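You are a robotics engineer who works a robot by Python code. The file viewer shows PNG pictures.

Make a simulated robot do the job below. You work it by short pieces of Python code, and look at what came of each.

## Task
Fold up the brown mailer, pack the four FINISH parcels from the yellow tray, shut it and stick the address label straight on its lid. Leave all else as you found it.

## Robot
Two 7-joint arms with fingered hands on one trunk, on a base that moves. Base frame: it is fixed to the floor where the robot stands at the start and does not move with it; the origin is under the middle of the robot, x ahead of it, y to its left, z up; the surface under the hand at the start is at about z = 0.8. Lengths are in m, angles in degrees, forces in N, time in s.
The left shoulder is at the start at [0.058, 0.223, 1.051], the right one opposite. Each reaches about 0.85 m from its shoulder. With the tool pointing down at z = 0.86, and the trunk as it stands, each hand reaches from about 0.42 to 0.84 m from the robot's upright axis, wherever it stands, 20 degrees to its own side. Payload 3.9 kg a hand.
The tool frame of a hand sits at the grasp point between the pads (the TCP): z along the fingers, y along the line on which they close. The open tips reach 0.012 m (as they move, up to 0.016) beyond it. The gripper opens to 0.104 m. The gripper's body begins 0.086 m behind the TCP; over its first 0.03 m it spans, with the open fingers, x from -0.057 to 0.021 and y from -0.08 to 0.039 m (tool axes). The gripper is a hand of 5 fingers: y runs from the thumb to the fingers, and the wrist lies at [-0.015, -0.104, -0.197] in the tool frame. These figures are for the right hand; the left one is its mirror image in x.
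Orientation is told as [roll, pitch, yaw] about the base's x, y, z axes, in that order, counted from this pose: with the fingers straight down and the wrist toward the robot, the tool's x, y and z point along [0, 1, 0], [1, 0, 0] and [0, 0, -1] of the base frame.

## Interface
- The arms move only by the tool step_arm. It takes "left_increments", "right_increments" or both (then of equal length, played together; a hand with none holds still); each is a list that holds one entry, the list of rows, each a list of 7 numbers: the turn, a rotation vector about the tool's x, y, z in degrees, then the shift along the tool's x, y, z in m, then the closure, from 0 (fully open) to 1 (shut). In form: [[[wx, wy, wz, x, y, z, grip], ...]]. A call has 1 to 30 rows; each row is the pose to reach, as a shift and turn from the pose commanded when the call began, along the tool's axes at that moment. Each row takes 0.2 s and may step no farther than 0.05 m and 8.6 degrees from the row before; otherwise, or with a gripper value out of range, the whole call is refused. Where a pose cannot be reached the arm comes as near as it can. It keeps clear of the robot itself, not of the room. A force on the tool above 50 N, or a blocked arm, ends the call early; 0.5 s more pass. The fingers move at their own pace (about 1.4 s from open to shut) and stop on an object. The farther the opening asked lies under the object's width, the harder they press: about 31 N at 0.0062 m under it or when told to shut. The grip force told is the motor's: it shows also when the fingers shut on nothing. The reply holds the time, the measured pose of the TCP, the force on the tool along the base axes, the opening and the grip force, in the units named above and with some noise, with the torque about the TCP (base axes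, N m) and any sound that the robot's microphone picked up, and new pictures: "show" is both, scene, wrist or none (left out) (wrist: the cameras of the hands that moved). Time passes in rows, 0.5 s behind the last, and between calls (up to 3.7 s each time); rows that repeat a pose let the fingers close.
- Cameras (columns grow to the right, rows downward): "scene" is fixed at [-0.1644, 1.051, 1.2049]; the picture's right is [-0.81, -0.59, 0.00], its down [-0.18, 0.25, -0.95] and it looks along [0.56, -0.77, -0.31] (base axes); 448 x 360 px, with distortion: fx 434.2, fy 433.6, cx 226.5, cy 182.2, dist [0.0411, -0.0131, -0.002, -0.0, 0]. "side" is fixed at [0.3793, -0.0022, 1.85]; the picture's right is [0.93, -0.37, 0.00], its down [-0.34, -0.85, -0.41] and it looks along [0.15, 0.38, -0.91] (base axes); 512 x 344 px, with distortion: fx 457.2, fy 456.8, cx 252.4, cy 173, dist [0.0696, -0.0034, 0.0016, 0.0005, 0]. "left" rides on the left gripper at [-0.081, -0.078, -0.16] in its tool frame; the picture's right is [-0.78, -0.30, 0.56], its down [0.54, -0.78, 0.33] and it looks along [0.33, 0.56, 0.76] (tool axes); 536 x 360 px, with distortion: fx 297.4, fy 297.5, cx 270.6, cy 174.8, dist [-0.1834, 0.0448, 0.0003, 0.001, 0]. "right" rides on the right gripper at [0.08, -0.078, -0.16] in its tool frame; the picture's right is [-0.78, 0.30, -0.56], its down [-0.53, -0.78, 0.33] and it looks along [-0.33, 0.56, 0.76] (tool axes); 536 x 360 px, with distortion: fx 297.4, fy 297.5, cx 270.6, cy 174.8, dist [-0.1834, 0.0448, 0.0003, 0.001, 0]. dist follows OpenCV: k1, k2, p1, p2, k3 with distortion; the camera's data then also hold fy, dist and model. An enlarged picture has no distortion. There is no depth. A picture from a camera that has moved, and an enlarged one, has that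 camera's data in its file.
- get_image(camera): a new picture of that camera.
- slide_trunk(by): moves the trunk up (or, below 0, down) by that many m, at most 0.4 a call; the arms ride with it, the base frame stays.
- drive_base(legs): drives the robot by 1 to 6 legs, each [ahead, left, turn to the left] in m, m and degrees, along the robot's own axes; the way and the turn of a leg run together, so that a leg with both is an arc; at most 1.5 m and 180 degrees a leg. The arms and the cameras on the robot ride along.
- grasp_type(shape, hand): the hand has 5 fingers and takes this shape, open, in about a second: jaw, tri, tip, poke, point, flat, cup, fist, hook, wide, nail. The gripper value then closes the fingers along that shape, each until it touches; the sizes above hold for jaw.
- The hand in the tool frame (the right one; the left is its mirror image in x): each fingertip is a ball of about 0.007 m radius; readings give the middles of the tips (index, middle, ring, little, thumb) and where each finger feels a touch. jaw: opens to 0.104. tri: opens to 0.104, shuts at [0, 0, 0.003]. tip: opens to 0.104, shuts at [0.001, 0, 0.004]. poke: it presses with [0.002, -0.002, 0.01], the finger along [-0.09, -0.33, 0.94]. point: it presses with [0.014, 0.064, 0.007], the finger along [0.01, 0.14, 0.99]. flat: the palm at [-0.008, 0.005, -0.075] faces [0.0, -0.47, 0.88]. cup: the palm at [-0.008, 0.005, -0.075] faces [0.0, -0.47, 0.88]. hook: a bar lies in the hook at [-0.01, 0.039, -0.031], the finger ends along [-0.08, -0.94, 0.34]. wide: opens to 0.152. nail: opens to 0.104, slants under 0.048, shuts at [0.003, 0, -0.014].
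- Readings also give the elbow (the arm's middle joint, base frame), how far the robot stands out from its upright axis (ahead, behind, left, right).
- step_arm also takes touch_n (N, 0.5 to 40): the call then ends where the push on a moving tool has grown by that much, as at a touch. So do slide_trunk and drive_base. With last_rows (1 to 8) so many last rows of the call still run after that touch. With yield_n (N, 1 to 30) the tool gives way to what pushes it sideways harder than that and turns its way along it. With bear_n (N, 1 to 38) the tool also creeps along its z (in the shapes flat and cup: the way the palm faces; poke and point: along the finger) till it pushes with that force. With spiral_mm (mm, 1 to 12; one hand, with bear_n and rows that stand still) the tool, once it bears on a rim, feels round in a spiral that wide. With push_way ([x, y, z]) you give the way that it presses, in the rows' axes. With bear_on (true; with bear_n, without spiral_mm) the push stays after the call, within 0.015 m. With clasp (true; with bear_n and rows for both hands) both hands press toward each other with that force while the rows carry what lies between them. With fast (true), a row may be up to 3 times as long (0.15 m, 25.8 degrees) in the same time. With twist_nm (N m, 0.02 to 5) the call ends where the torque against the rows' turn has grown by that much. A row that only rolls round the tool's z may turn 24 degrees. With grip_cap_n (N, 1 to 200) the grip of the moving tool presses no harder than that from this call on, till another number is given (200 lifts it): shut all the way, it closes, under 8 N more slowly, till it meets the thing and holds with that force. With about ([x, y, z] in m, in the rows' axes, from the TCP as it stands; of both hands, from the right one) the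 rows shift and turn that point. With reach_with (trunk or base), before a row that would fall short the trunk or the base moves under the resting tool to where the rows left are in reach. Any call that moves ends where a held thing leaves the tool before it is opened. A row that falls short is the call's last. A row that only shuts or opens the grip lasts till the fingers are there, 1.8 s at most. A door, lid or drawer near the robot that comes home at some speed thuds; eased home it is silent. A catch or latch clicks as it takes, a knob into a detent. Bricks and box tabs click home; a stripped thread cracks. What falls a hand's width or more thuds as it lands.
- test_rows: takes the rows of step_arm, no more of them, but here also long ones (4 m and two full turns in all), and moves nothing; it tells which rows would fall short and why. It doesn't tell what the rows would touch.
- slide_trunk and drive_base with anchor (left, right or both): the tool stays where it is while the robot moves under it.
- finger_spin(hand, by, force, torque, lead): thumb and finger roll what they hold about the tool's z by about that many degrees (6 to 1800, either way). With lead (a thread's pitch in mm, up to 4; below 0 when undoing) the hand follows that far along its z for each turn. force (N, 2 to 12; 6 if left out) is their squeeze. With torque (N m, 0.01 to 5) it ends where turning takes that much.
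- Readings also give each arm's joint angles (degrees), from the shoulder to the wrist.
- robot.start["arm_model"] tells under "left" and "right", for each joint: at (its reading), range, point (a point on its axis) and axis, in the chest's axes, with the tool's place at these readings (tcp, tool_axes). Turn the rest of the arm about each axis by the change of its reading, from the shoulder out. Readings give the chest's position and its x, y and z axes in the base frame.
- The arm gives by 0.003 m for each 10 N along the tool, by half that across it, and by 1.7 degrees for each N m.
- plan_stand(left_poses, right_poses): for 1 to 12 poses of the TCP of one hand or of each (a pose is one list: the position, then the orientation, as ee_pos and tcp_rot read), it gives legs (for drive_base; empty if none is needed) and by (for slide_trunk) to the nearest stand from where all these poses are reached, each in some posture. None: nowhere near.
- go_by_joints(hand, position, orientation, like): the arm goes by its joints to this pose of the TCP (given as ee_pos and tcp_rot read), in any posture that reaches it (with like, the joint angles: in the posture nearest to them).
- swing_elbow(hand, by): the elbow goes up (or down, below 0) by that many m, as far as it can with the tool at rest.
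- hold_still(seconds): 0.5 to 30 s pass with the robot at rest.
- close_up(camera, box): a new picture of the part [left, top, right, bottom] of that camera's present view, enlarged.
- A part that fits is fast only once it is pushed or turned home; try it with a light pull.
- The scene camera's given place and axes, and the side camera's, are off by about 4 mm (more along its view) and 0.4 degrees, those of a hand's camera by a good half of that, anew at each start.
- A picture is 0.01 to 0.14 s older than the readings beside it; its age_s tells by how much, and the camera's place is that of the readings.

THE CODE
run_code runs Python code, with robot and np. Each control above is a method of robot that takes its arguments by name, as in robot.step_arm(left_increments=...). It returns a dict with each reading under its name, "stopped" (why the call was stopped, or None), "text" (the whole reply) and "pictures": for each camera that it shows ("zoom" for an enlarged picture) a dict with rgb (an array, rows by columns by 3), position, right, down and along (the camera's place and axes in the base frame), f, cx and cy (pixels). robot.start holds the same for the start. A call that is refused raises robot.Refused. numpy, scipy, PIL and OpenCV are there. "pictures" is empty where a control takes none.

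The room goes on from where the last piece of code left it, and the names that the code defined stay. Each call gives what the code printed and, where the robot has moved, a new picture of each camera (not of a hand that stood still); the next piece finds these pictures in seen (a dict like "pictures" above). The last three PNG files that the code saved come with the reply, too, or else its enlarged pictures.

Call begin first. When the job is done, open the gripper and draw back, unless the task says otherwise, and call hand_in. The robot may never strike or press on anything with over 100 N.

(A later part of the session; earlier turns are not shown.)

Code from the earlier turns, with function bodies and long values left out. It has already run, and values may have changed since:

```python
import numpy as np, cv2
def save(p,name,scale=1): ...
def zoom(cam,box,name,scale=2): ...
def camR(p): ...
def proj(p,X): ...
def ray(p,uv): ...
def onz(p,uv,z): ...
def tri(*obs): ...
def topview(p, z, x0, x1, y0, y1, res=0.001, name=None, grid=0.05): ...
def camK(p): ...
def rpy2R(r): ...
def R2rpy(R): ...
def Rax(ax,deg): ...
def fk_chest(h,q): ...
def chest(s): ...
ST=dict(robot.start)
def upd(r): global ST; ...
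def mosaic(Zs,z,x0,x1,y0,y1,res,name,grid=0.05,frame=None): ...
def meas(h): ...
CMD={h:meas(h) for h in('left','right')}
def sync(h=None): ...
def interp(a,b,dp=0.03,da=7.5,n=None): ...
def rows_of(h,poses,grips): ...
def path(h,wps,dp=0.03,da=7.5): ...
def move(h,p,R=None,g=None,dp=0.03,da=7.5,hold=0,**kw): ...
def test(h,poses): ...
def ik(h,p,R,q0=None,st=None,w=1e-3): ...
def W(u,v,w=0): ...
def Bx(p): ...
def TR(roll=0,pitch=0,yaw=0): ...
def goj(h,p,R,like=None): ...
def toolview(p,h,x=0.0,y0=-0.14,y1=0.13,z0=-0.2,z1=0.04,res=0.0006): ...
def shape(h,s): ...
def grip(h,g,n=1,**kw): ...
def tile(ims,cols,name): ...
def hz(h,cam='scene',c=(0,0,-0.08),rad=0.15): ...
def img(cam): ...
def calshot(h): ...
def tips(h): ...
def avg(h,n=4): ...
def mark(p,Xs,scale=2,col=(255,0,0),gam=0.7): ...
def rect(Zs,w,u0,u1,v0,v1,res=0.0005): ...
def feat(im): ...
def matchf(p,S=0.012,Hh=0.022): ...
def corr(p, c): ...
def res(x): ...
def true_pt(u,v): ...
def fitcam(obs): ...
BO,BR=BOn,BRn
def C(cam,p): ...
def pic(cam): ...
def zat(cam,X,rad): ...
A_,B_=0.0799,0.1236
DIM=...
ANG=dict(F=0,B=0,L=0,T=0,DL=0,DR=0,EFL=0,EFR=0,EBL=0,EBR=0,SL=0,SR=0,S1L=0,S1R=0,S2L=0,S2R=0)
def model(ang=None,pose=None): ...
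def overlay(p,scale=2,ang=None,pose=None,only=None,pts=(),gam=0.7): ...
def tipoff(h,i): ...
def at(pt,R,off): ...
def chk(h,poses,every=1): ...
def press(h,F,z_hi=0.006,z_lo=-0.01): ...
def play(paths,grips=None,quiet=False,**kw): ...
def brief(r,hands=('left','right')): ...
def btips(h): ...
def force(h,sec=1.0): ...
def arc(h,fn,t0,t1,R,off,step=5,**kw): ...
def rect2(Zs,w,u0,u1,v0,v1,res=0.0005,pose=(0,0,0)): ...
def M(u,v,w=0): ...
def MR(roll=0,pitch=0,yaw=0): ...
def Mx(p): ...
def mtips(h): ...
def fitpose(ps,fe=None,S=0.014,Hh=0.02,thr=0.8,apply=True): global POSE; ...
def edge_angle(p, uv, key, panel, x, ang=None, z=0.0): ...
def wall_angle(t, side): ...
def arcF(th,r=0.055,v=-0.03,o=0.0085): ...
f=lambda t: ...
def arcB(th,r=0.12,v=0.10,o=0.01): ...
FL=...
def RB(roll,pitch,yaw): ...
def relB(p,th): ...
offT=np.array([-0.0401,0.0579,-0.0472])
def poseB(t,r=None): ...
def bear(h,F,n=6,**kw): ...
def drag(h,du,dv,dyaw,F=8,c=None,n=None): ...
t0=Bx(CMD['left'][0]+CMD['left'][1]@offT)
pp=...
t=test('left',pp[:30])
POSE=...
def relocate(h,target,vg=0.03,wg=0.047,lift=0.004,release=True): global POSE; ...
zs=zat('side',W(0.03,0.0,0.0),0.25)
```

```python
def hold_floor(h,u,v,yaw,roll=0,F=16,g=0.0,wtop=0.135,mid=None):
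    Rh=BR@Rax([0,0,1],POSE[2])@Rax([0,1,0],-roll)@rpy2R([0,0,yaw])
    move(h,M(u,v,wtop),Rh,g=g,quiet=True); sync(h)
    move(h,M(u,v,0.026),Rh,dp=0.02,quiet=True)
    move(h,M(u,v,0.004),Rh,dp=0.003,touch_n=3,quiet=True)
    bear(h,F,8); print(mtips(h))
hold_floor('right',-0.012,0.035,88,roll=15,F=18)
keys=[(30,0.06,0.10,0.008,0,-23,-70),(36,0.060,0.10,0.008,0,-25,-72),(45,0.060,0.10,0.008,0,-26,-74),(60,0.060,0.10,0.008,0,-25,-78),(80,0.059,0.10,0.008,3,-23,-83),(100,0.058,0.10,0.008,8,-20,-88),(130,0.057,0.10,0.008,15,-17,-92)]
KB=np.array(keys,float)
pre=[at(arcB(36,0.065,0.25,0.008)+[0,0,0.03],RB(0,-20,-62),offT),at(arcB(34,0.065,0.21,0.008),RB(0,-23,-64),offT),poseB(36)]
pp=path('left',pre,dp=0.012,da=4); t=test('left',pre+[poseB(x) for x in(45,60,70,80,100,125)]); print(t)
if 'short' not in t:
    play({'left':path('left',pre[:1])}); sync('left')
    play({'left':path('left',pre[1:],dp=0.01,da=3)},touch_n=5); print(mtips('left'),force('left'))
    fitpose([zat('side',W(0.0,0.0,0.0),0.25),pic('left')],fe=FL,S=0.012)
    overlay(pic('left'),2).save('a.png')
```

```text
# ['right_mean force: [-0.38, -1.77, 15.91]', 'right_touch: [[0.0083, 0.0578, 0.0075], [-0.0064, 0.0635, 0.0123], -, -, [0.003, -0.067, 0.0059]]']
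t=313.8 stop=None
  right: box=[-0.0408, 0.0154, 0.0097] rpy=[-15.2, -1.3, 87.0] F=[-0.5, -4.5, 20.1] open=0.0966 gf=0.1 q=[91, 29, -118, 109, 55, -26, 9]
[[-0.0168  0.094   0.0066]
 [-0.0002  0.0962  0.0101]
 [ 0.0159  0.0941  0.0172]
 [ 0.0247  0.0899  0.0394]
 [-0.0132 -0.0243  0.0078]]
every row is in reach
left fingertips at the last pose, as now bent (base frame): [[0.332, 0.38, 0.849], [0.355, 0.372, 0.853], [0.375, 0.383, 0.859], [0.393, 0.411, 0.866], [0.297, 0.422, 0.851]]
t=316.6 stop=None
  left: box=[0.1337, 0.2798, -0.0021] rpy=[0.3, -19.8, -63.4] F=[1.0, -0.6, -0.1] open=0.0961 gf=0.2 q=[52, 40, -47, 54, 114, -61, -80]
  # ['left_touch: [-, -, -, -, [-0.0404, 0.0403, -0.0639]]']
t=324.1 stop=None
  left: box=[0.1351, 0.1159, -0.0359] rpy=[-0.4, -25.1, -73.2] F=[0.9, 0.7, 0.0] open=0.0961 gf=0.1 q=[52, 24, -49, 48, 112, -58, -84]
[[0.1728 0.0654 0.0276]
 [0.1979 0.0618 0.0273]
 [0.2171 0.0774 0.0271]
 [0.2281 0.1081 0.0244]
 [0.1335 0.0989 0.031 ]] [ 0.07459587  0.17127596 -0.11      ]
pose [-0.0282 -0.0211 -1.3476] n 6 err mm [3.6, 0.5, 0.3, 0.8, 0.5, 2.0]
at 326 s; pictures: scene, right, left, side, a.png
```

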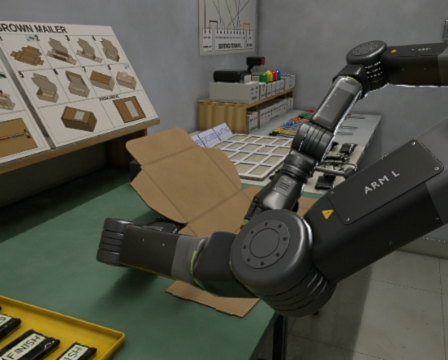

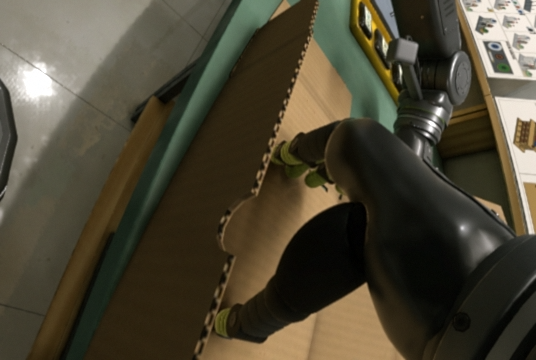

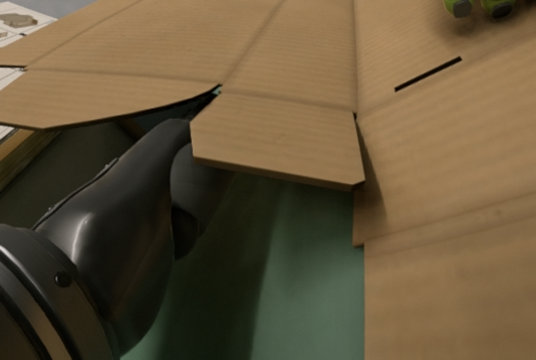

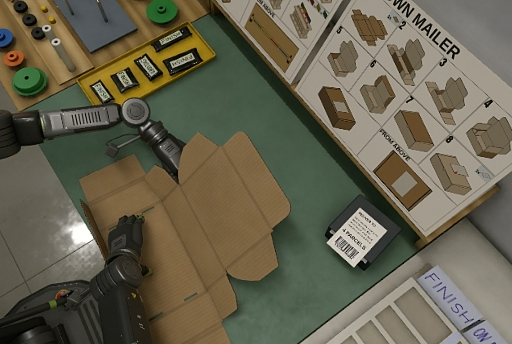

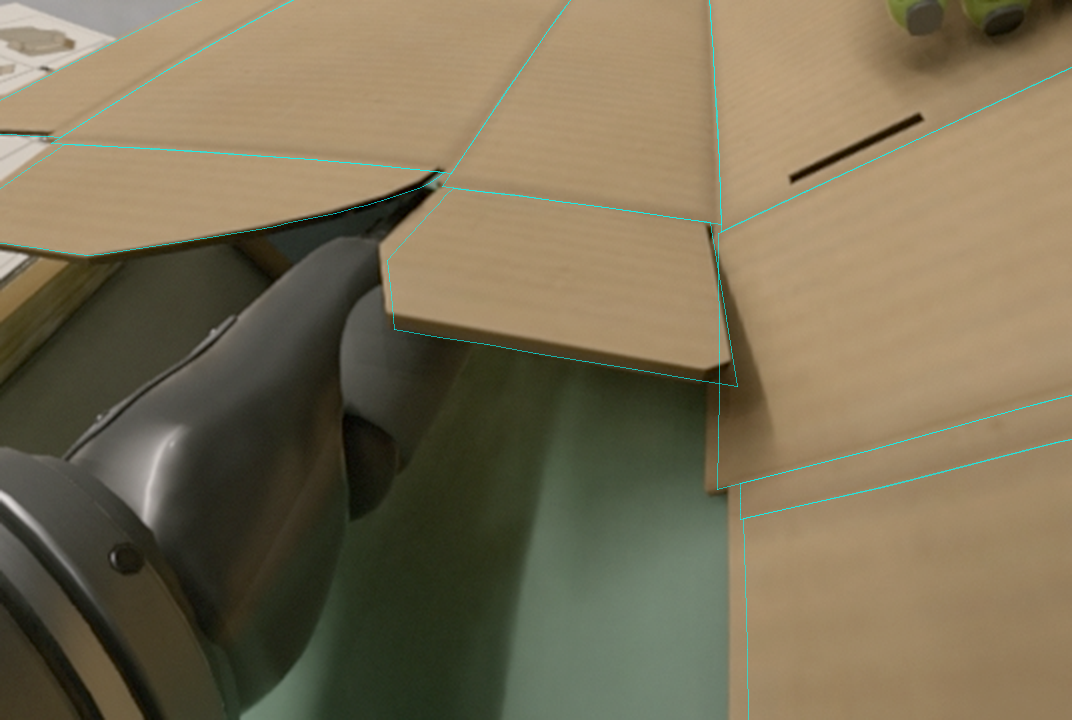

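```python
ims=[]
for a,b in((40,70),(70,92),(92,108)):
    r=play({'left':path('left',[poseB(t) for t in np.linspace(a,b,int((b-a)/3)+1)],dp=0.008,da=3)},touch_n=10,quiet=True)
    t=mtips('left')[4]; th=wall_angle(t,'B')
    print(b,r['stopped'],t,th,force('left').round(1),force('right',0.5).round(1),ST.get('left_touch'),mtips('right')[[0,4]])
    ims.append(overlay(pic('left'),1.2,ang=dict(B=th[0])))
    if r['stopped']: break
tile(ims,2,'a.png')
```

```text
70 None [0.1094 0.1002 0.0558] (np.float64(69.39180477870465), np.float64(0.061795954560149)) [ 3.2 -0.8 -0.8] [-1.  -1.6 19. ] [None, None, None, None, [-0.0478, 0.0558, -0.052]] [[-0.0172  0.0962  0.0066]
 [-0.0159 -0.0237  0.0096]]
92 None [0.085  0.1003 0.0621] (np.float64(93.22394710314975), np.float64(0.06081422530954415)) [ 2.9  0.2 -0.2] [-1.3 -2.4 19. ] [None, None, None, None, [-0.0468, 0.0561, -0.0522]] [[-0.0169  0.0968  0.0077]
 [-0.016  -0.0238  0.0097]]
108 None [0.0825 0.098  0.0625] (np.float64(95.56195179089084), np.float64(0.06105538469291631)) [ 6.3 -0.1  0. ] [-1.8 -1.8 18.5] [None, None, None, None, [-0.0378, 0.0596, -0.0524]] [[-0.0173  0.0979  0.009 ]
 [-0.0159 -0.023   0.0113]]
at 341 s; pictures: scene, left, side, a.png
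```

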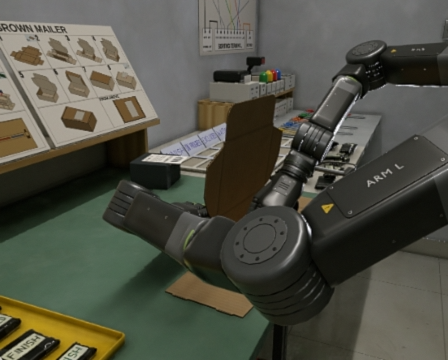

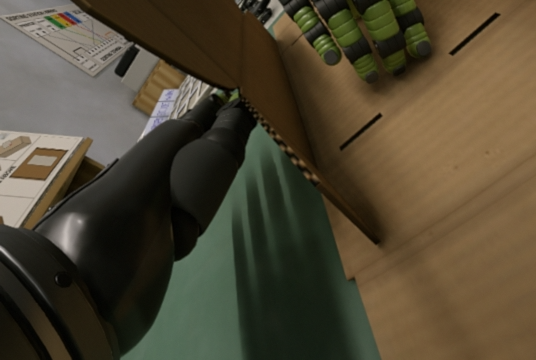

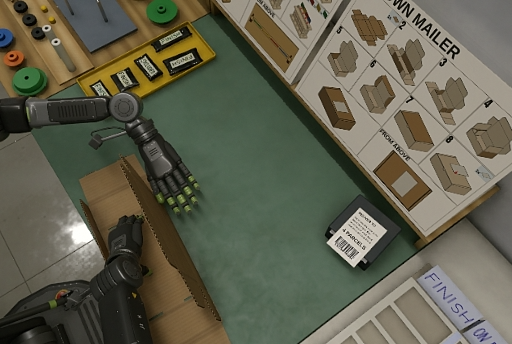

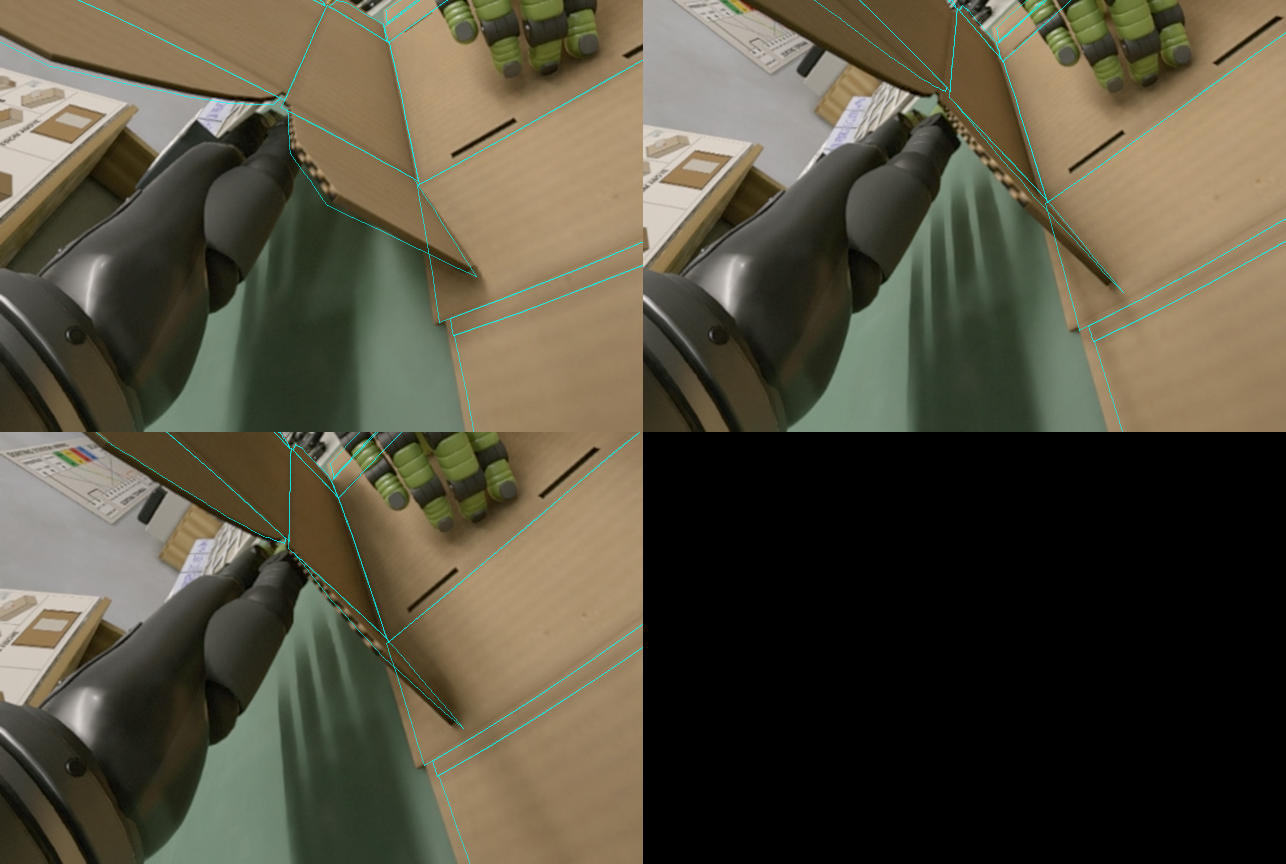

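```python
sync('right'); bear('right',13,6,quiet=True)
ims=[]
for a,b in((110,118),(120,128)):
    r=play({'left':path('left',[(poseB(t)[0]+[0,0,0.003],poseB(t)[1]) for t in np.linspace(a,b,5)],dp=0.008,da=3)},touch_n=10,quiet=True)
    t=mtips('left')[4]; th=wall_angle(t,'B')
    print(b,r['stopped'],t,th,force('left').round(1),force('right',0.5).round(1),ST.get('left_touch'),mtips('right')[[0,4]])
    ims.append(overlay(pic('left'),1.2,ang=dict(B=th[0])))
    if r['stopped']: break
tile(ims,2,'a.png')
```

```text
118 None [0.0733 0.0979 0.0637] (np.float64(103.86721699397388), np.float64(0.06254918065010924)) [ 5.2 -0.7  0.6] [-1.5  0.6 12.7] [None, None, None, None, [-0.039, 0.0594, -0.0507]] [[-0.0175  0.0983  0.0109]
 [-0.0165 -0.0216  0.0122]]
128 None [0.0663 0.0977 0.0641] (np.float64(109.88209515847518), np.float64(0.06406028410801813)) [6.4 0.4 4.5] [-2.4 -2.2 14.3] [None, None, None, None, [-0.0367, 0.0558, -0.0439]] [[-0.0181  0.0975  0.0127]
 [-0.0158 -0.0209  0.0132]]
at 351 s; pictures: scene, right, left, side, a.png
```

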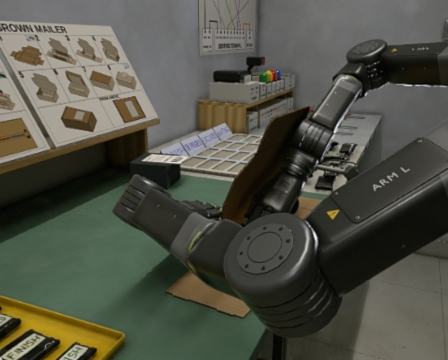

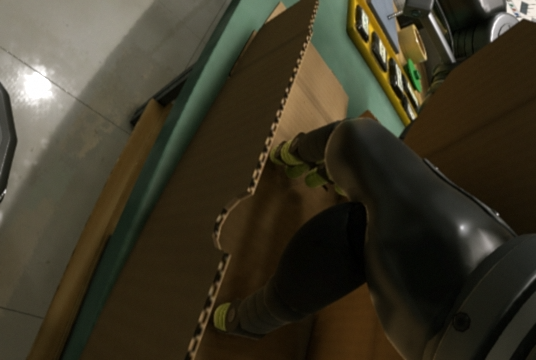

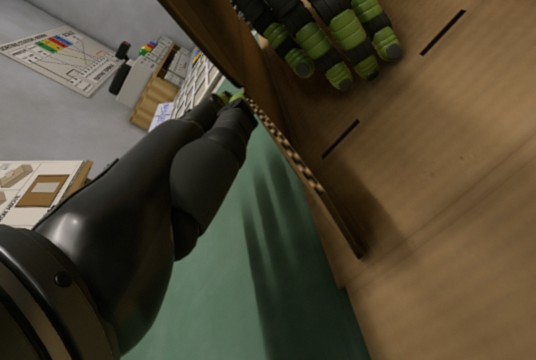

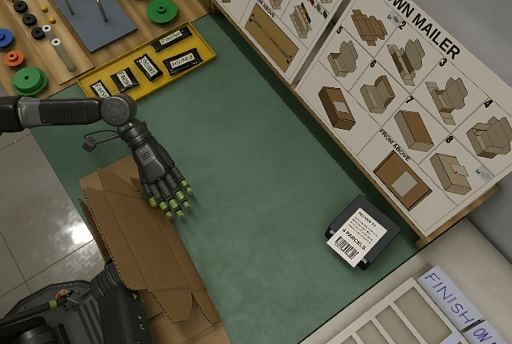

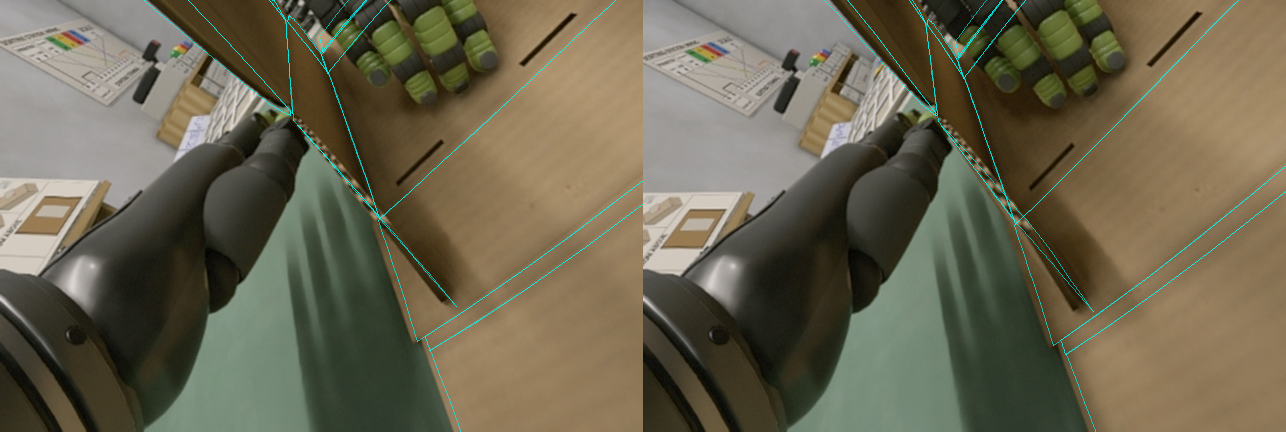

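```python
ims=[]
for k in range(5):
    r=move('left',CMD['left'][0]+BR@np.array([-0.006,0,-0.001]),dp=0.003,touch_n=10,quiet=True)
    F=force('left',0.5)
    t=mtips('left')[4]; th=wall_angle(t,'B')
    print(k,r['stopped'],t,np.round(th,3),F.round(1),force('right',0.5).round(1),ST.get('left_touch'),mtips('right')[[0,4]].tolist(),ST.get('right_touch'))
    if r['stopped'] or th[0]>120 or np.linalg.norm(F)>16: break
overlay(pic('left'),2,ang=dict(B=th[0])).save('a.png')
overlay(zat('side',W(0.0,0.0,0.05),0.25),2,ang=dict(B=th[0])).save('b.png')
```

```text
!off left 0.0065 1.6
0 None [0.0606 0.0954 0.0641] [1.1459e+02 6.6000e-02] [8.4 0.8 3.2] [-2.3 -0.9 14. ] [None, None, None, None, [-0.0356, 0.0562, -0.0432]] [[-0.0188, 0.0984, 0.0111], [-0.0161, -0.0195, 0.0116]] [[0.0071, 0.0597, 0.0068], [-0.007, 0.0624, 0.0108], None, None, [0.005, -0.0642, 0.0082]]
1 None [0.047  0.0984 0.0567] [1.28397e+02 6.40000e-02] [6.  1.9 2.6] [-4.3  0.4 12.4] [None, None, None, None, [-0.0397, 0.0603, -0.0421]] [[-0.0187, 0.0957, 0.009], [-0.0187, -0.0213, 0.0101]] [[0.0074, 0.061, 0.0083], [-0.0063, 0.0622, 0.0111], None, None, [0.0059, -0.0658, 0.0079]]
at 359 s; pictures: scene, right, left, side, a.png, b.png
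```

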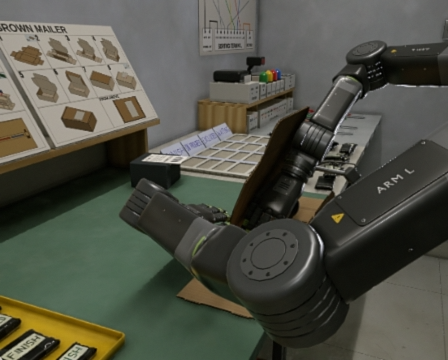

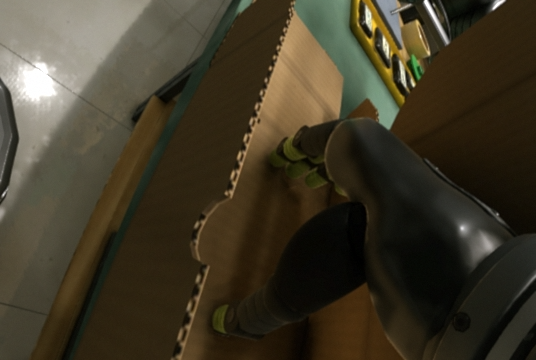

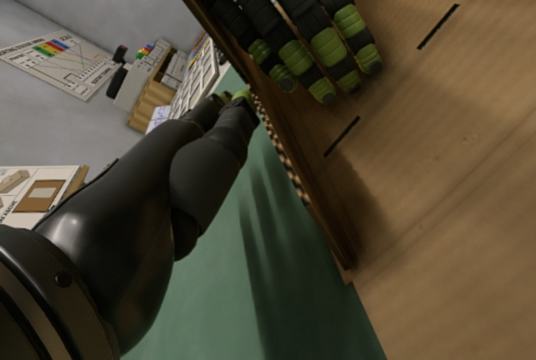

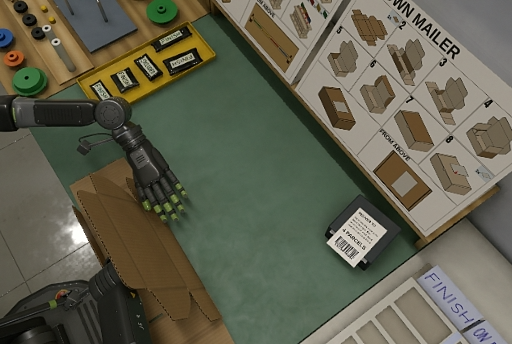

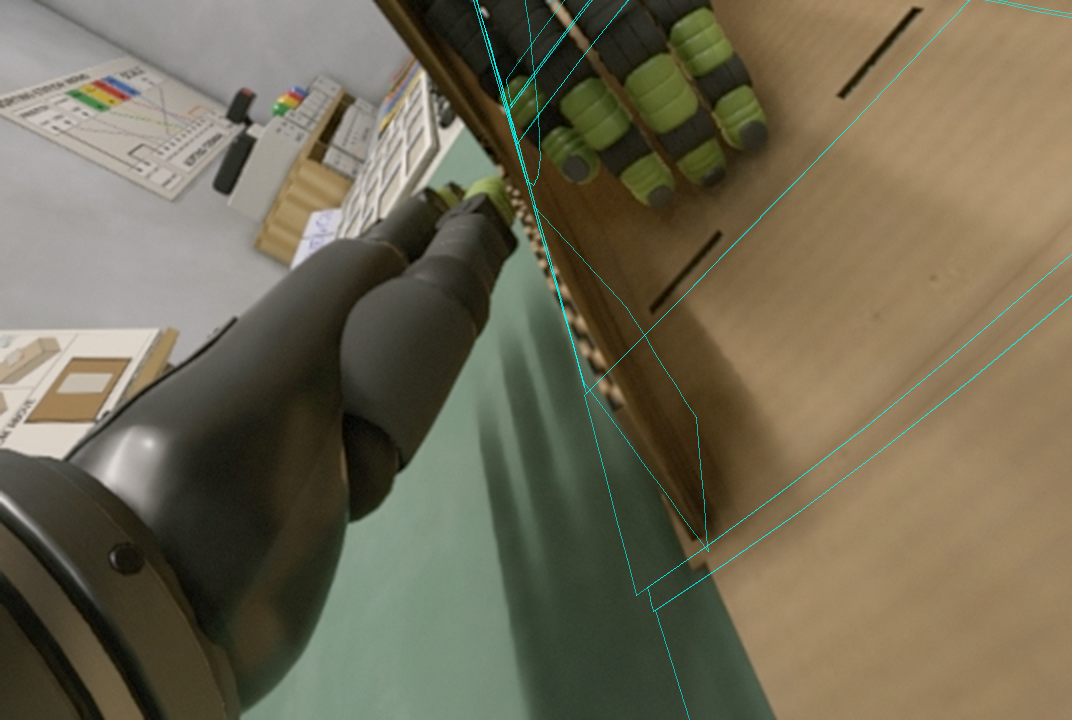

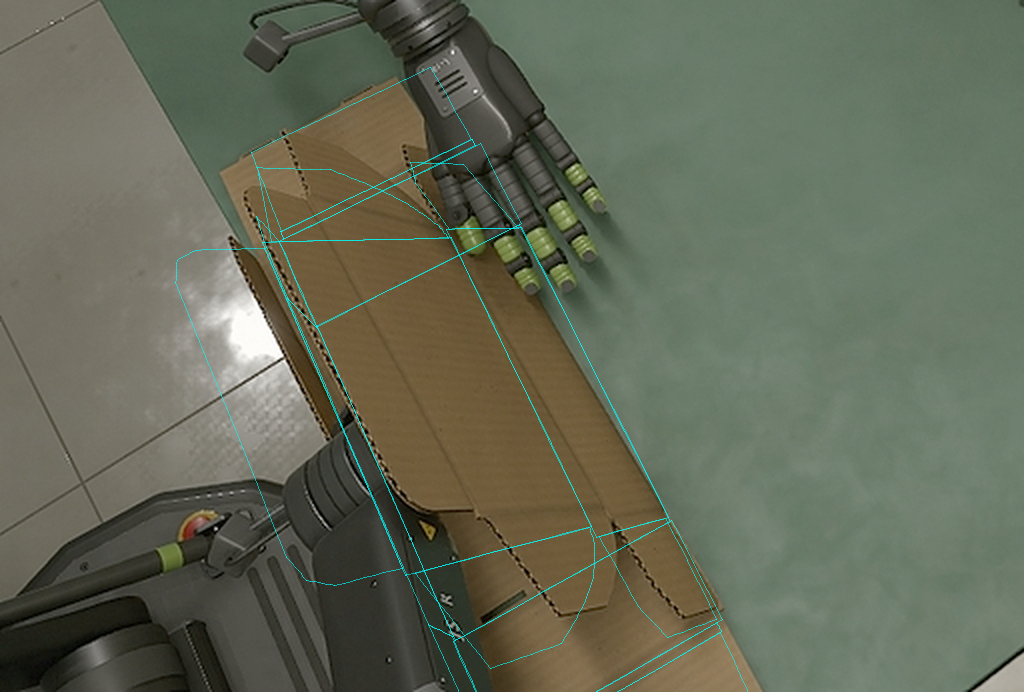

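```python
Ppush=CMD['left']; tpush=tips('left')[4].copy()
move('left',CMD['left'][0]+BR@np.array([0.055,0.0,0.012]),dp=0.005,touch_n=8)
POSE[2]+=3.5; POSE[0]-=0.004
FL2=FL+[(0.08,0.197),(0.08,-0.197)]
fitpose([zat('side',W(0.0,0.0,0.0),0.25),pic('left'),pic('right')],fe=FL2,S=0.02)
print(wall_angle(Mx(tpush),'B'))
ANG.update(B=85,EBL=5)
overlay(pic('left'),2).save('a.png')
overlay(zat('side',W(0.0,0.0,0.05),0.25),2).save('b.png')
```

```text
t=364.1 stop=None
  left: box=[0.1242, 0.1163, 0.0167] rpy=[14.9, -16.5, -97.4] F=[0.5, 1.0, -0.6] open=0.0961 gf=0.1 q=[58, 27, -53, 58, 107, -66, -92]
pose [-0.0359 -0.021   1.6549] n 6 err mm [0.4, 1.6, 1.6, 2.8, 2.4, 5.4]
(np.float64(118.29610407861503), np.float64(0.05855110369949554))
at 366 s; pictures: scene, left, side, a.png, b.png
```

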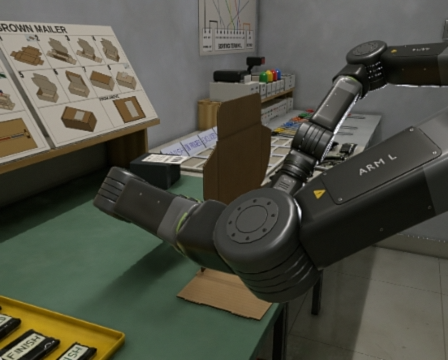

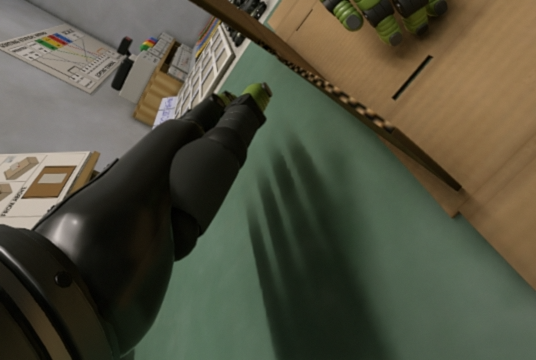

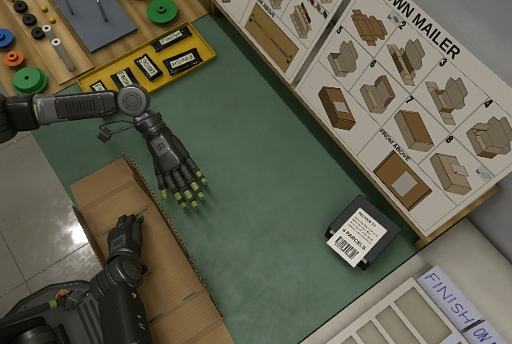

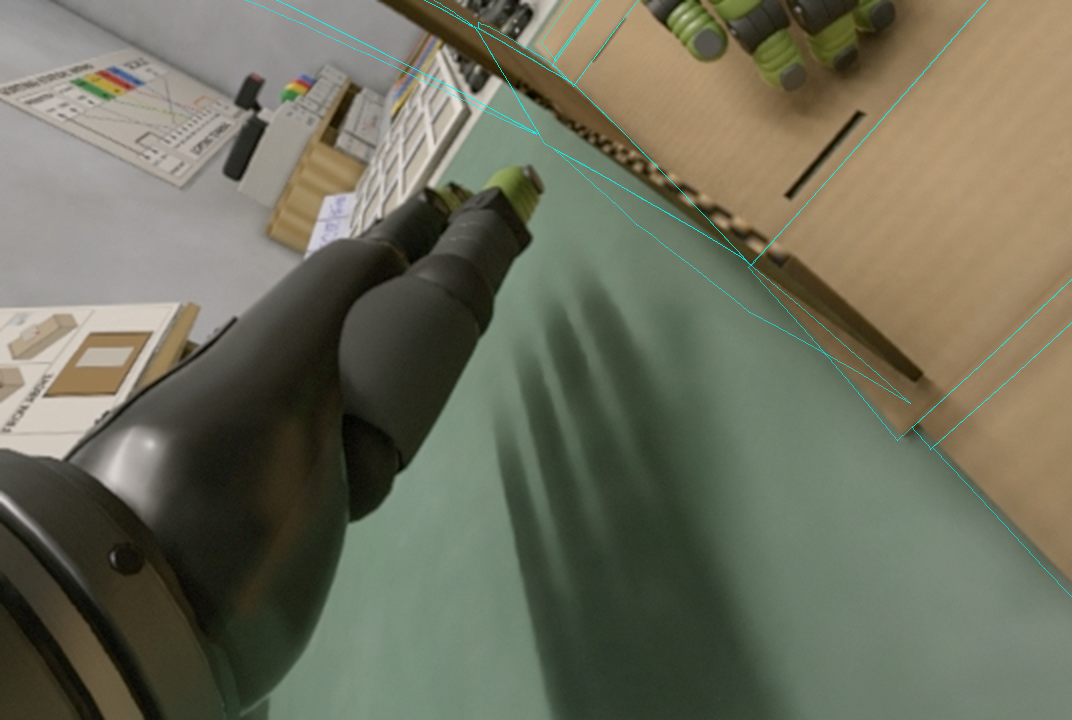

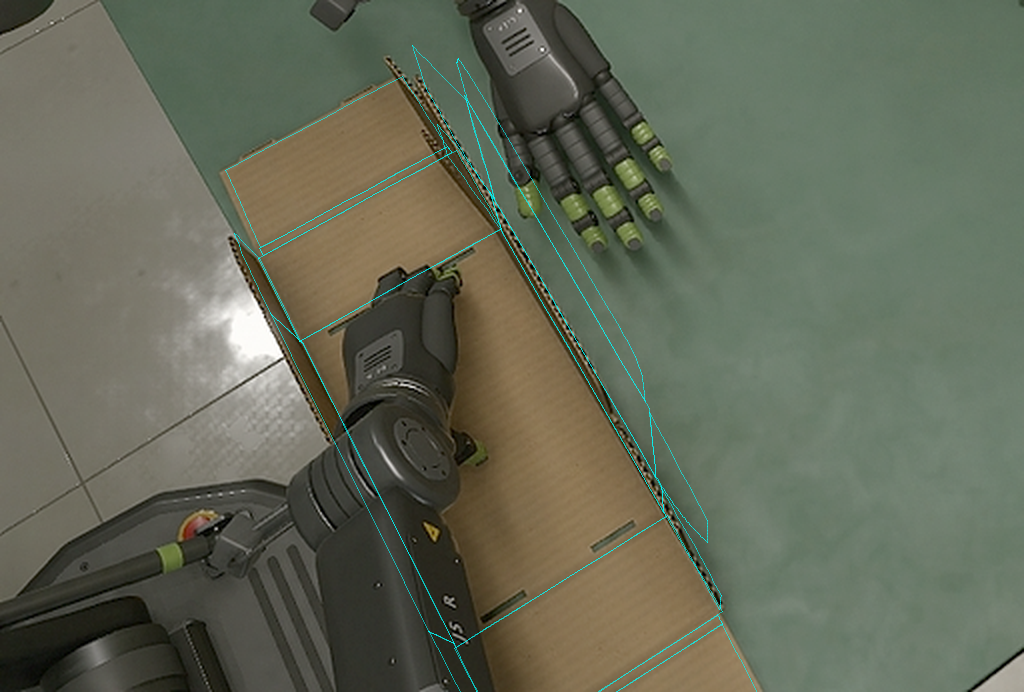

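```python
sync('left')
move('left',CMD['left'][0]+BR@np.array([0.0,0.07,0.02]),dp=0.015,quiet=True)
move('left',W(0.05,0.33,0.08),TR(0,-10,-70),quiet=True)
move('left',W(-0.12,0.40,0.22),TR(0,0,-20))
shape('left','point')
def unhold(h,dz=0.03):
    sync(h); move(h,CMD[h][0]+[0,0,dz],dp=0.01,quiet=True); sync(h)
unhold('right',0.025)
fitpose([zat('side',W(0.0,0.0,0.0),0.25),pic('left')],fe=FL,S=0.012)
hold_floor('right',-0.008,-0.03,88,roll=12,F=18,wtop=0.035)
sw=robot.swing_elbow(hand='left',by=0.1); upd(sw); sync('left'); brief(sw,['left'])
fitpose([zat('side',W(0.0,0.0,0.0),0.25),pic('left')],fe=FL,S=0.012)
ANG.update(B=90,EBL=8)
overlay(zat('scene',M(0,0.1,0.09),0.17),2.2).save('a.png')
overlay(pic('left'),2).save('b.png')
```

```text
t=373.2 stop=None
  left: box=[-0.1218, 0.4001, 0.2192] rpy=[0.2, -0.5, -20.2] F=[0.3, 0.7, -0.3] open=0.0961 gf=0.0 q=[53, 112, -48, 129, 102, -47, 2]
  !off right 0.009 0.8
pose [-0.0363 -0.0226  1.9059] n 8 err mm [1.4, 0.8, 3.2, 2.3, 0.1, 1.7, 0.3, 0.7]
  # ['right_mean force: [-1.1, -2.89, 15.75]', 'right_touch: [[0.0087, 0.0587, 0.0082], [-0.0066, 0.0623, 0.0111], -, -, [0.0026, -0.0657, 0.0067]]']
t=382.0 stop=None
  right: box=[-0.0432, -0.0501, 0.0115] rpy=[-12.7, -1.1, 90.1] F=[-0.9, -4.2, 17.9] open=0.094 gf=0.0 q=[95, 38, -124, 110, 81, -19, -20]
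[[-0.0117  0.0307  0.0094]
 [ 0.0058  0.0309  0.0112]
 [ 0.0215  0.0304  0.0176]
 [ 0.0316  0.0271  0.0396]
 [-0.0091 -0.0881  0.0098]]
t=383.4 stop=None
  left: box=[-0.1221, 0.4005, 0.2199] rpy=[0.2, -0.3, -20.1] F=[0.2, 0.3, 0.1] open=0.0962 gf=0.0 q=[25, 126, -35, 128, 120, -28, -10]
pose [-0.0369 -0.0213  1.9306] n 9 err mm [0.9, 0.9, 0.2, 2.9, 0.8, 0.2, 1.7, 0.4, 0.8]
at 384 s; pictures: scene, right, left, side, a.png, b.png
```

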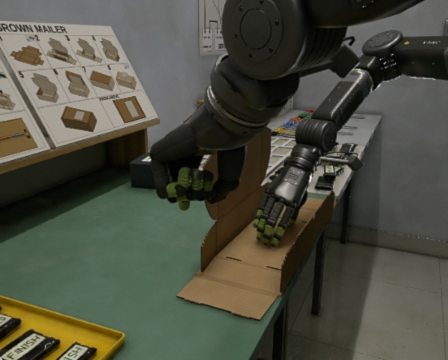

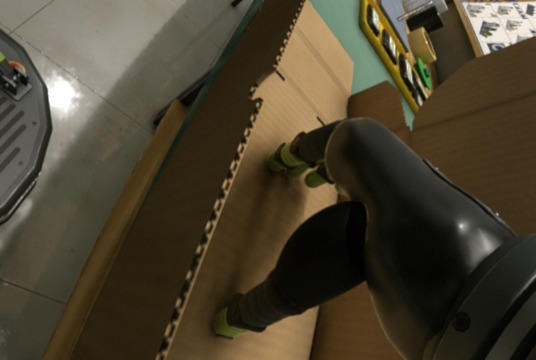

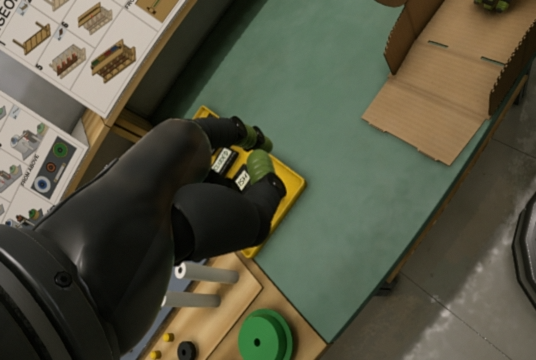

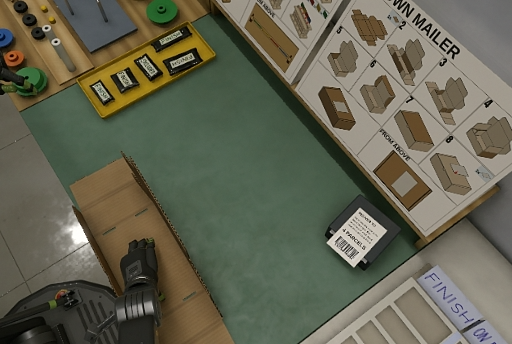

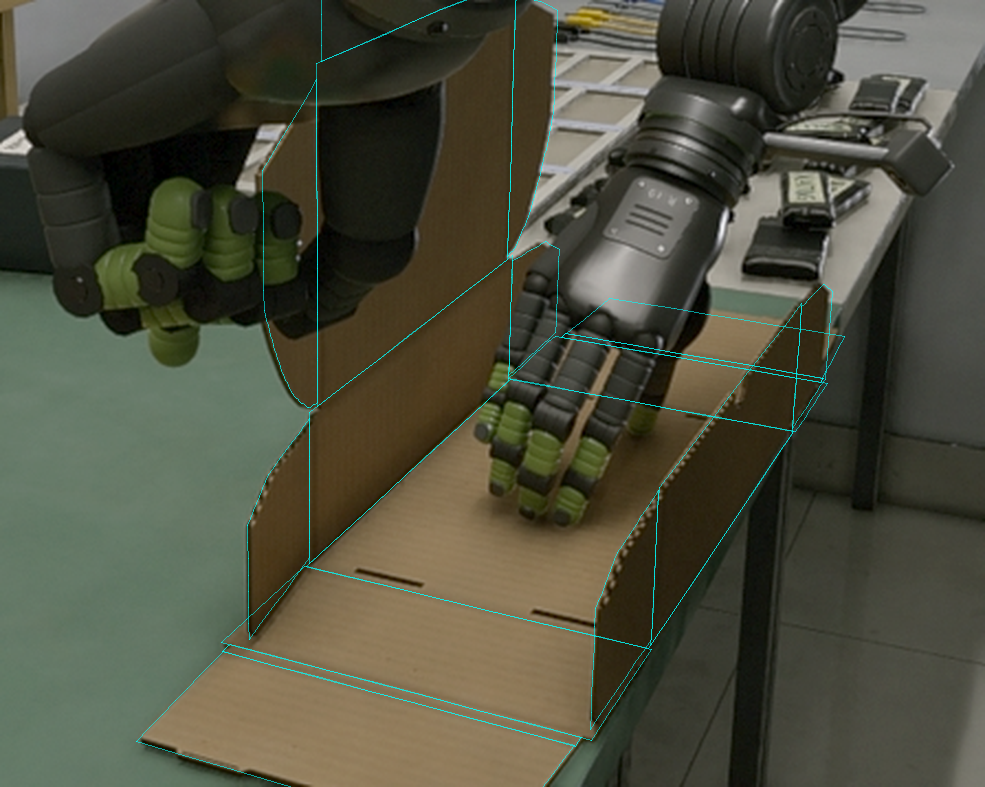

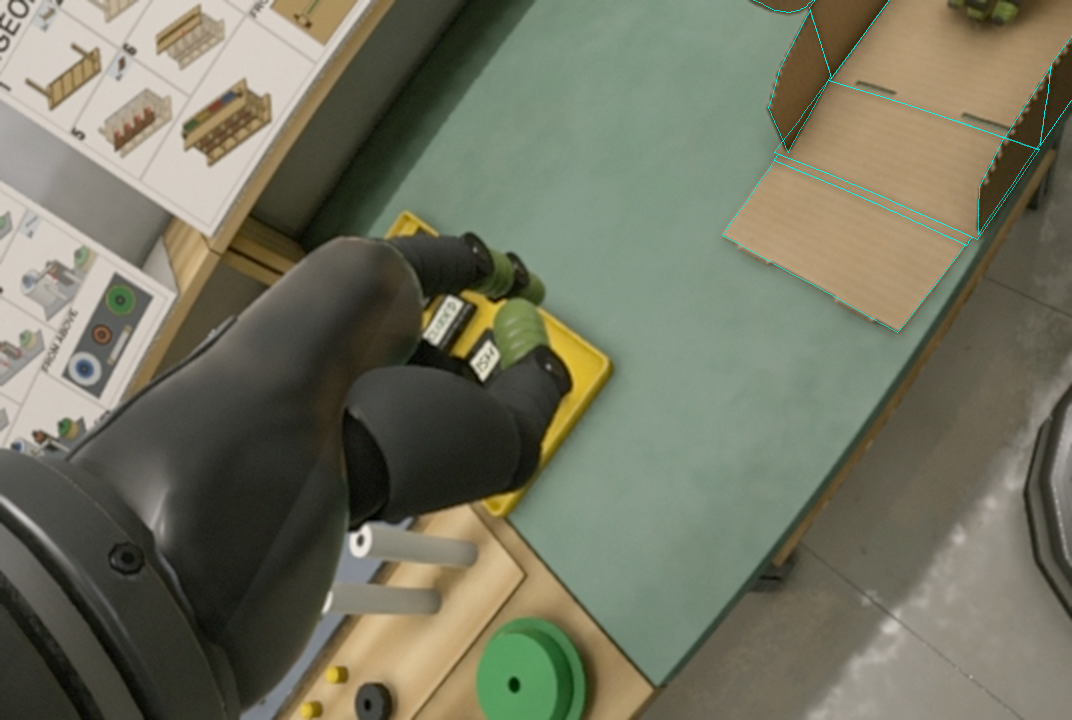

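```python
upd(robot.swing_elbow(hand='left',by=-0.12)); sync('left')
offI=tipoff('left',0); print(offI,ST['left_joint angles'])
def earpt(fb,sg,phi,x=0.06,w=0.036,o=0.0085):
    # fb=+1 back, -1 front ; sg=+1 left, -1 right
    t=np.radians(phi)
    return M(fb*(A_-x*np.sin(t)+o*np.cos(t)),sg*(DIM['be']+x*np.cos(t)+o*np.sin(t)),w)
def earang(t,fb,sg):
    a=-(fb*t[0]-A_); b=sg*t[1]-DIM['be']; r=np.hypot(a,b)
    return np.degrees(np.arctan2(a,b)+np.arcsin(0.0085/r)),r
def earpose(fb,sg,phi,off,**k):
    yaw=np.interp(phi,[0,60,90,125],[-98,-85,-65,-50]) if fb>0 else np.interp(phi,[0,60,90,125],[-45,-65,-82,-100])
    return at(earpt(fb,sg,phi,**k),MR(0,-8,sg*yaw),off)
pre=[at(M(0.10,0.27,0.07),MR(0,-8,-92),offI),at(M(0.105,0.20,0.036),MR(0,-8,-98),offI),earpose(1,1,0,offI)]
pp=pre+[earpose(1,1,p,offI) for p in(30,60,90,125)]
chk('left',pp); t=test('left',pp); print(t)
if 'short' not in t:
    move('left',W(0.0,0.36,0.13),TR(0,-5,-60),quiet=True)
    play({'left':path('left',pre[:1])}); sync('left')
    play({'left':path('left',pre[1:],dp=0.01)},touch_n=4); print(mtips('left')[0])
    ims=[]
    for a,b in((5,60),(65,95),(100,122)):
        r=play({'left':path('left',[earpose(1,1,p,offI) for p in np.linspace(a,b,int((b-a)/5)+1)],dp=0.008,da=4)},touch_n=6,quiet=True)
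        F=force('left',0.5); t=mtips('left')[0]; th=earang(t,1,1); print(b,r['stopped'],t,np.round(th,3),F.round(1),ST.get('left_touch'))
        ims.append(overlay(pic('left'),1.2,ang=dict(EBL=th[0])))
        if r['stopped']: break
    tile(ims,2,'a.png')
```

```text
[-0.0141  0.0631  0.0001] [59.2, 109.2, -52.5, 128.5, 99.7, -50.5, 2.8]
    [0.068 0.314 0.061] [ 63.  46. -56.  57. 112. -86. -87.] 0.0 0.0 elb [-0.22  0.46  0.25] wr [0.08 0.45 0.24]
    [0.082 0.243 0.027] [ 63.  36. -58.  53. 109. -84. -89.] 0.0 0.0 elb [-0.19  0.41  0.24] wr [0.11 0.37 0.21]
    [0.066 0.223 0.027] [ 61.  38. -58.  61. 109. -81. -85.] 0.0 0.0 elb [-0.2   0.42  0.23] wr [0.09 0.35 0.21]
    [0.028 0.22  0.027] [ 55.  47. -58.  78. 108. -71. -73.] 0.0 0.0 elb [-0.24  0.46  0.23] wr [0.04 0.35 0.21]
    [-0.004  0.201  0.027] [ 51.  52. -58.  92. 104. -61. -61.] 0.0 0.0 elb [-0.27  0.48  0.23] wr [-0.    0.33  0.21]
    [-0.037  0.171  0.027] [ 42.  58. -56. 112.  80. -46. -24.] 0.0 0.0 elb [-0.31  0.5   0.22] wr [-0.08  0.29  0.21]
    [-0.045  0.129  0.027] [ 34.  50. -50. 121.  49. -53.   9.] 0.0 0.0 elb [-0.31  0.47  0.18] wr [-0.12  0.24  0.21]
every row is in reach
left fingertips at the last pose, as now bent (base frame): [[0.259, 0.408, 0.835], [0.215, 0.476, 0.882], [0.222, 0.49, 0.886], [0.229, 0.5, 0.891], [0.228, 0.429, 0.857]]
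t=389.9 stop=None
  left: box=[0.0677, 0.3128, 0.0605] rpy=[0.1, -8.2, -90.4] F=[-0.0, -0.8, 0.0] open=0.0962 gf=0.1 q=[64, 47, -58, 59, 113, -84, -87]
t=394.6 stop=None
  left: box=[0.0671, 0.2208, 0.0269] rpy=[0.1, -7.9, -95.8] F=[-0.2, -0.1, 0.6] open=0.0962 gf=0.0 q=[62, 39, -61, 62, 110, -79, -84]
[0.0897 0.1783 0.0354]
60 None [0.0342 0.157  0.0347] [5.9828e+01 5.8000e-02] [0.6 0.8 0.3] [[-0.0183, 0.0676, 0.005], None, None, None, None]
95 None [0.0207 0.1251 0.0353] [9.3884e+01 5.9000e-02] [ 0.2  1.1 -0.3] [[-0.019, 0.0678, 0.006], None, None, None, None]
122 None [0.0281 0.0967 0.0347] [1.23337e+02 5.70000e-02] [-0.6  1.   0.1] [[-0.0155, 0.0692, 0.002], None, None, None, None]
at 406 s; pictures: scene, right, left, side, a.png
```

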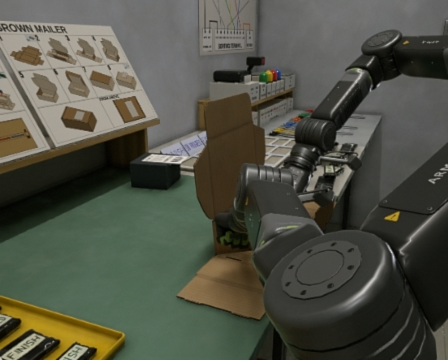

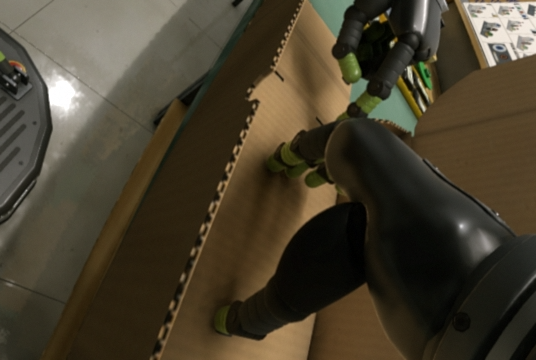

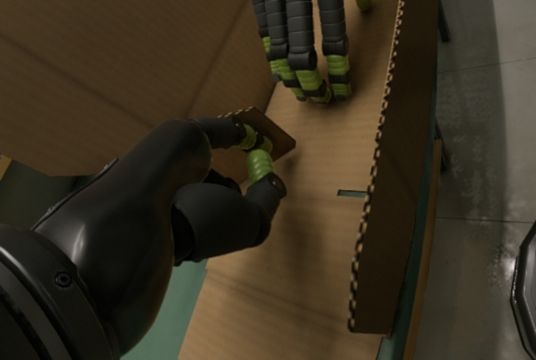

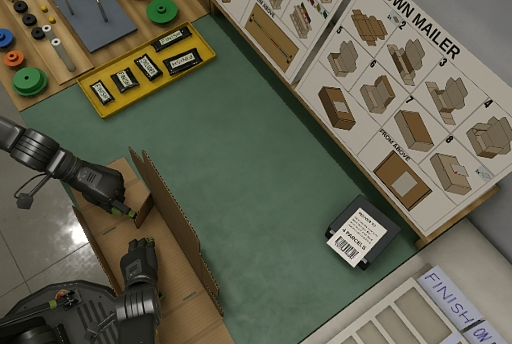

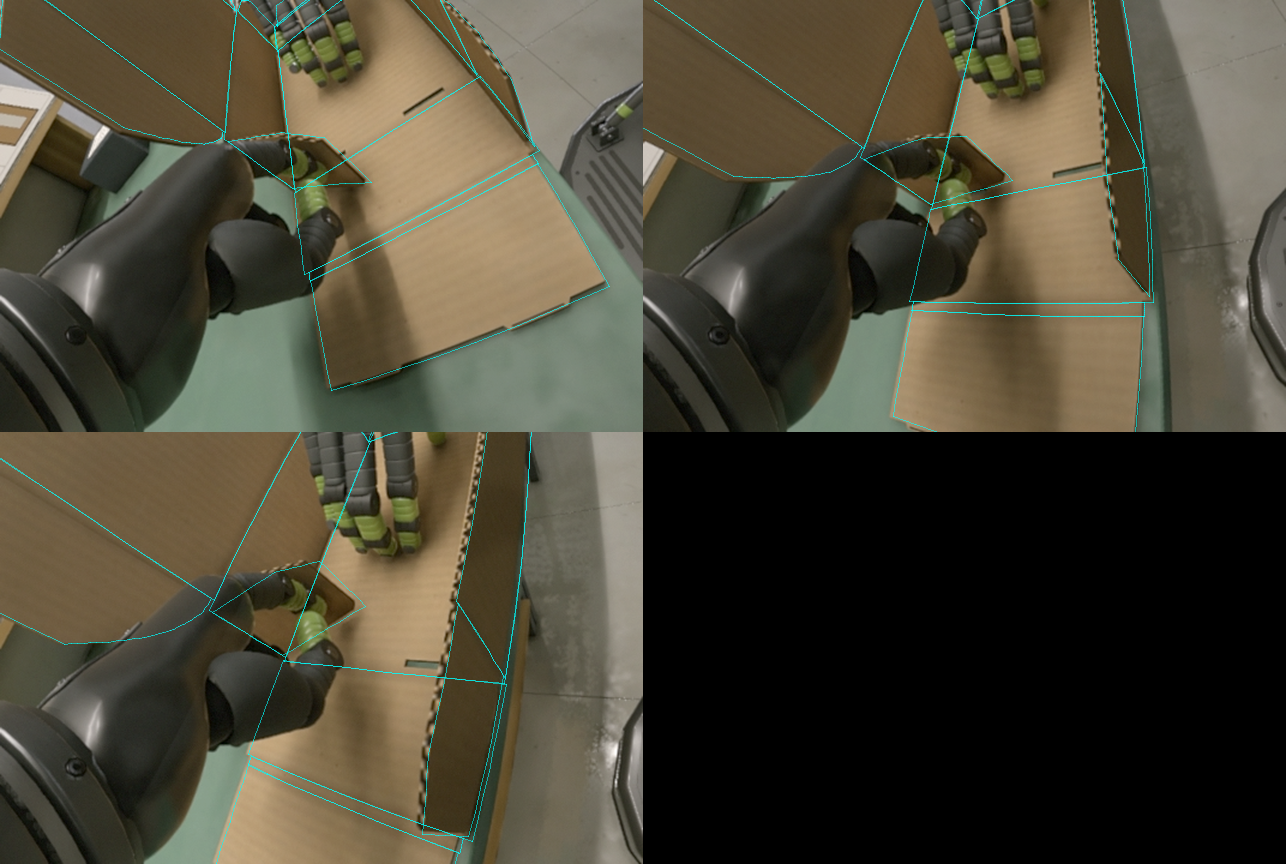

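```python
play({'left':path('left',[earpose(1,1,p,offI) for p in(110,95,80)]+[at(M(0.02,0.18,0.05),MR(0,-8,-75),offI)],dp=0.01,da=4)})
a=overlay(pic('left'),1.3,ang=dict(EBL=90))
b=overlay(zat('side',M(0,0.11,0.03),0.08),1.4,ang=dict(EBL=90))
tile([a,b],2,'a.png')
pre=[at(M(-0.01,0.235,0.06),MR(0,-8,-70),offI),at(M(-0.10,0.225,0.05),MR(0,-8,-55),offI),at(M(-0.102,0.185,0.036),MR(0,-8,-48),offI),earpose(-1,1,0,offI)]
pp=pre+[earpose(-1,1,p,offI) for p in(30,60,90,125)]
chk('left',pp); t=test('left',pp); print(t)
```

```text
t=410.7 stop=None
  left: box=[-0.0255, 0.2218, 0.0417] rpy=[0.3, -8.1, -72.9] F=[-0.3, 0.2, -0.5] open=0.0958 gf=0.1 q=[52, 64, -64, 104, 104, -49, -50]
    [-0.065  0.277  0.051] [ 48.  76. -63. 110. 111. -45. -54.] 0.0 0.0 elb [-0.36  0.54  0.3 ] wr [-0.1   0.4   0.23]
    [-0.171  0.259  0.041] [ 42.  93. -75. 135.  75. -19. -14.] 0.0 0.0 elb [-0.43  0.56  0.37] wr [-0.24  0.37  0.22]
    [-0.178  0.215  0.027] [ 33.  86. -71. 141.  30. -27.  33.] 0.0 0.0 elb [-0.41  0.56  0.33] wr [-0.26  0.32  0.21]
    [-0.167  0.209  0.027] [ 33.  83. -70. 141.  27. -31.  38.] 0.0 0.0 elb [-0.4   0.55  0.32] wr [-0.25  0.31  0.21]
    [-0.126  0.212  0.027] [ 43.  79. -72. 131.  61. -28.   3.] 0.0 0.0 elb [-0.37  0.55  0.3 ] wr [-0.19  0.33  0.21]
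    [-0.09   0.198  0.027] [ 48.  71. -70. 121.  83. -35. -23.] 0.0 0.0 elb [-0.34  0.53  0.28] wr [-0.14  0.32  0.21]
    [-0.058  0.171  0.027] [ 52.  59. -67. 108.  99. -49. -48.] 0.0 0.0 elb [-0.29  0.5   0.25] wr [-0.07  0.3   0.21]
    [-0.043  0.131  0.027] [ 57.  47. -68.  97. 105. -63. -64.] 0.0 0.0 elb [-0.24  0.46  0.23] wr [-0.01  0.26  0.21]
every row is in reach
left fingertips at the last pose, as now bent (base frame): [[0.209, 0.401, 0.835], [0.233, 0.477, 0.882], [0.248, 0.481, 0.887], [0.26, 0.482, 0.892], [0.205, 0.437, 0.858]]
at 412 s; pictures: scene, left, side, a.png
```

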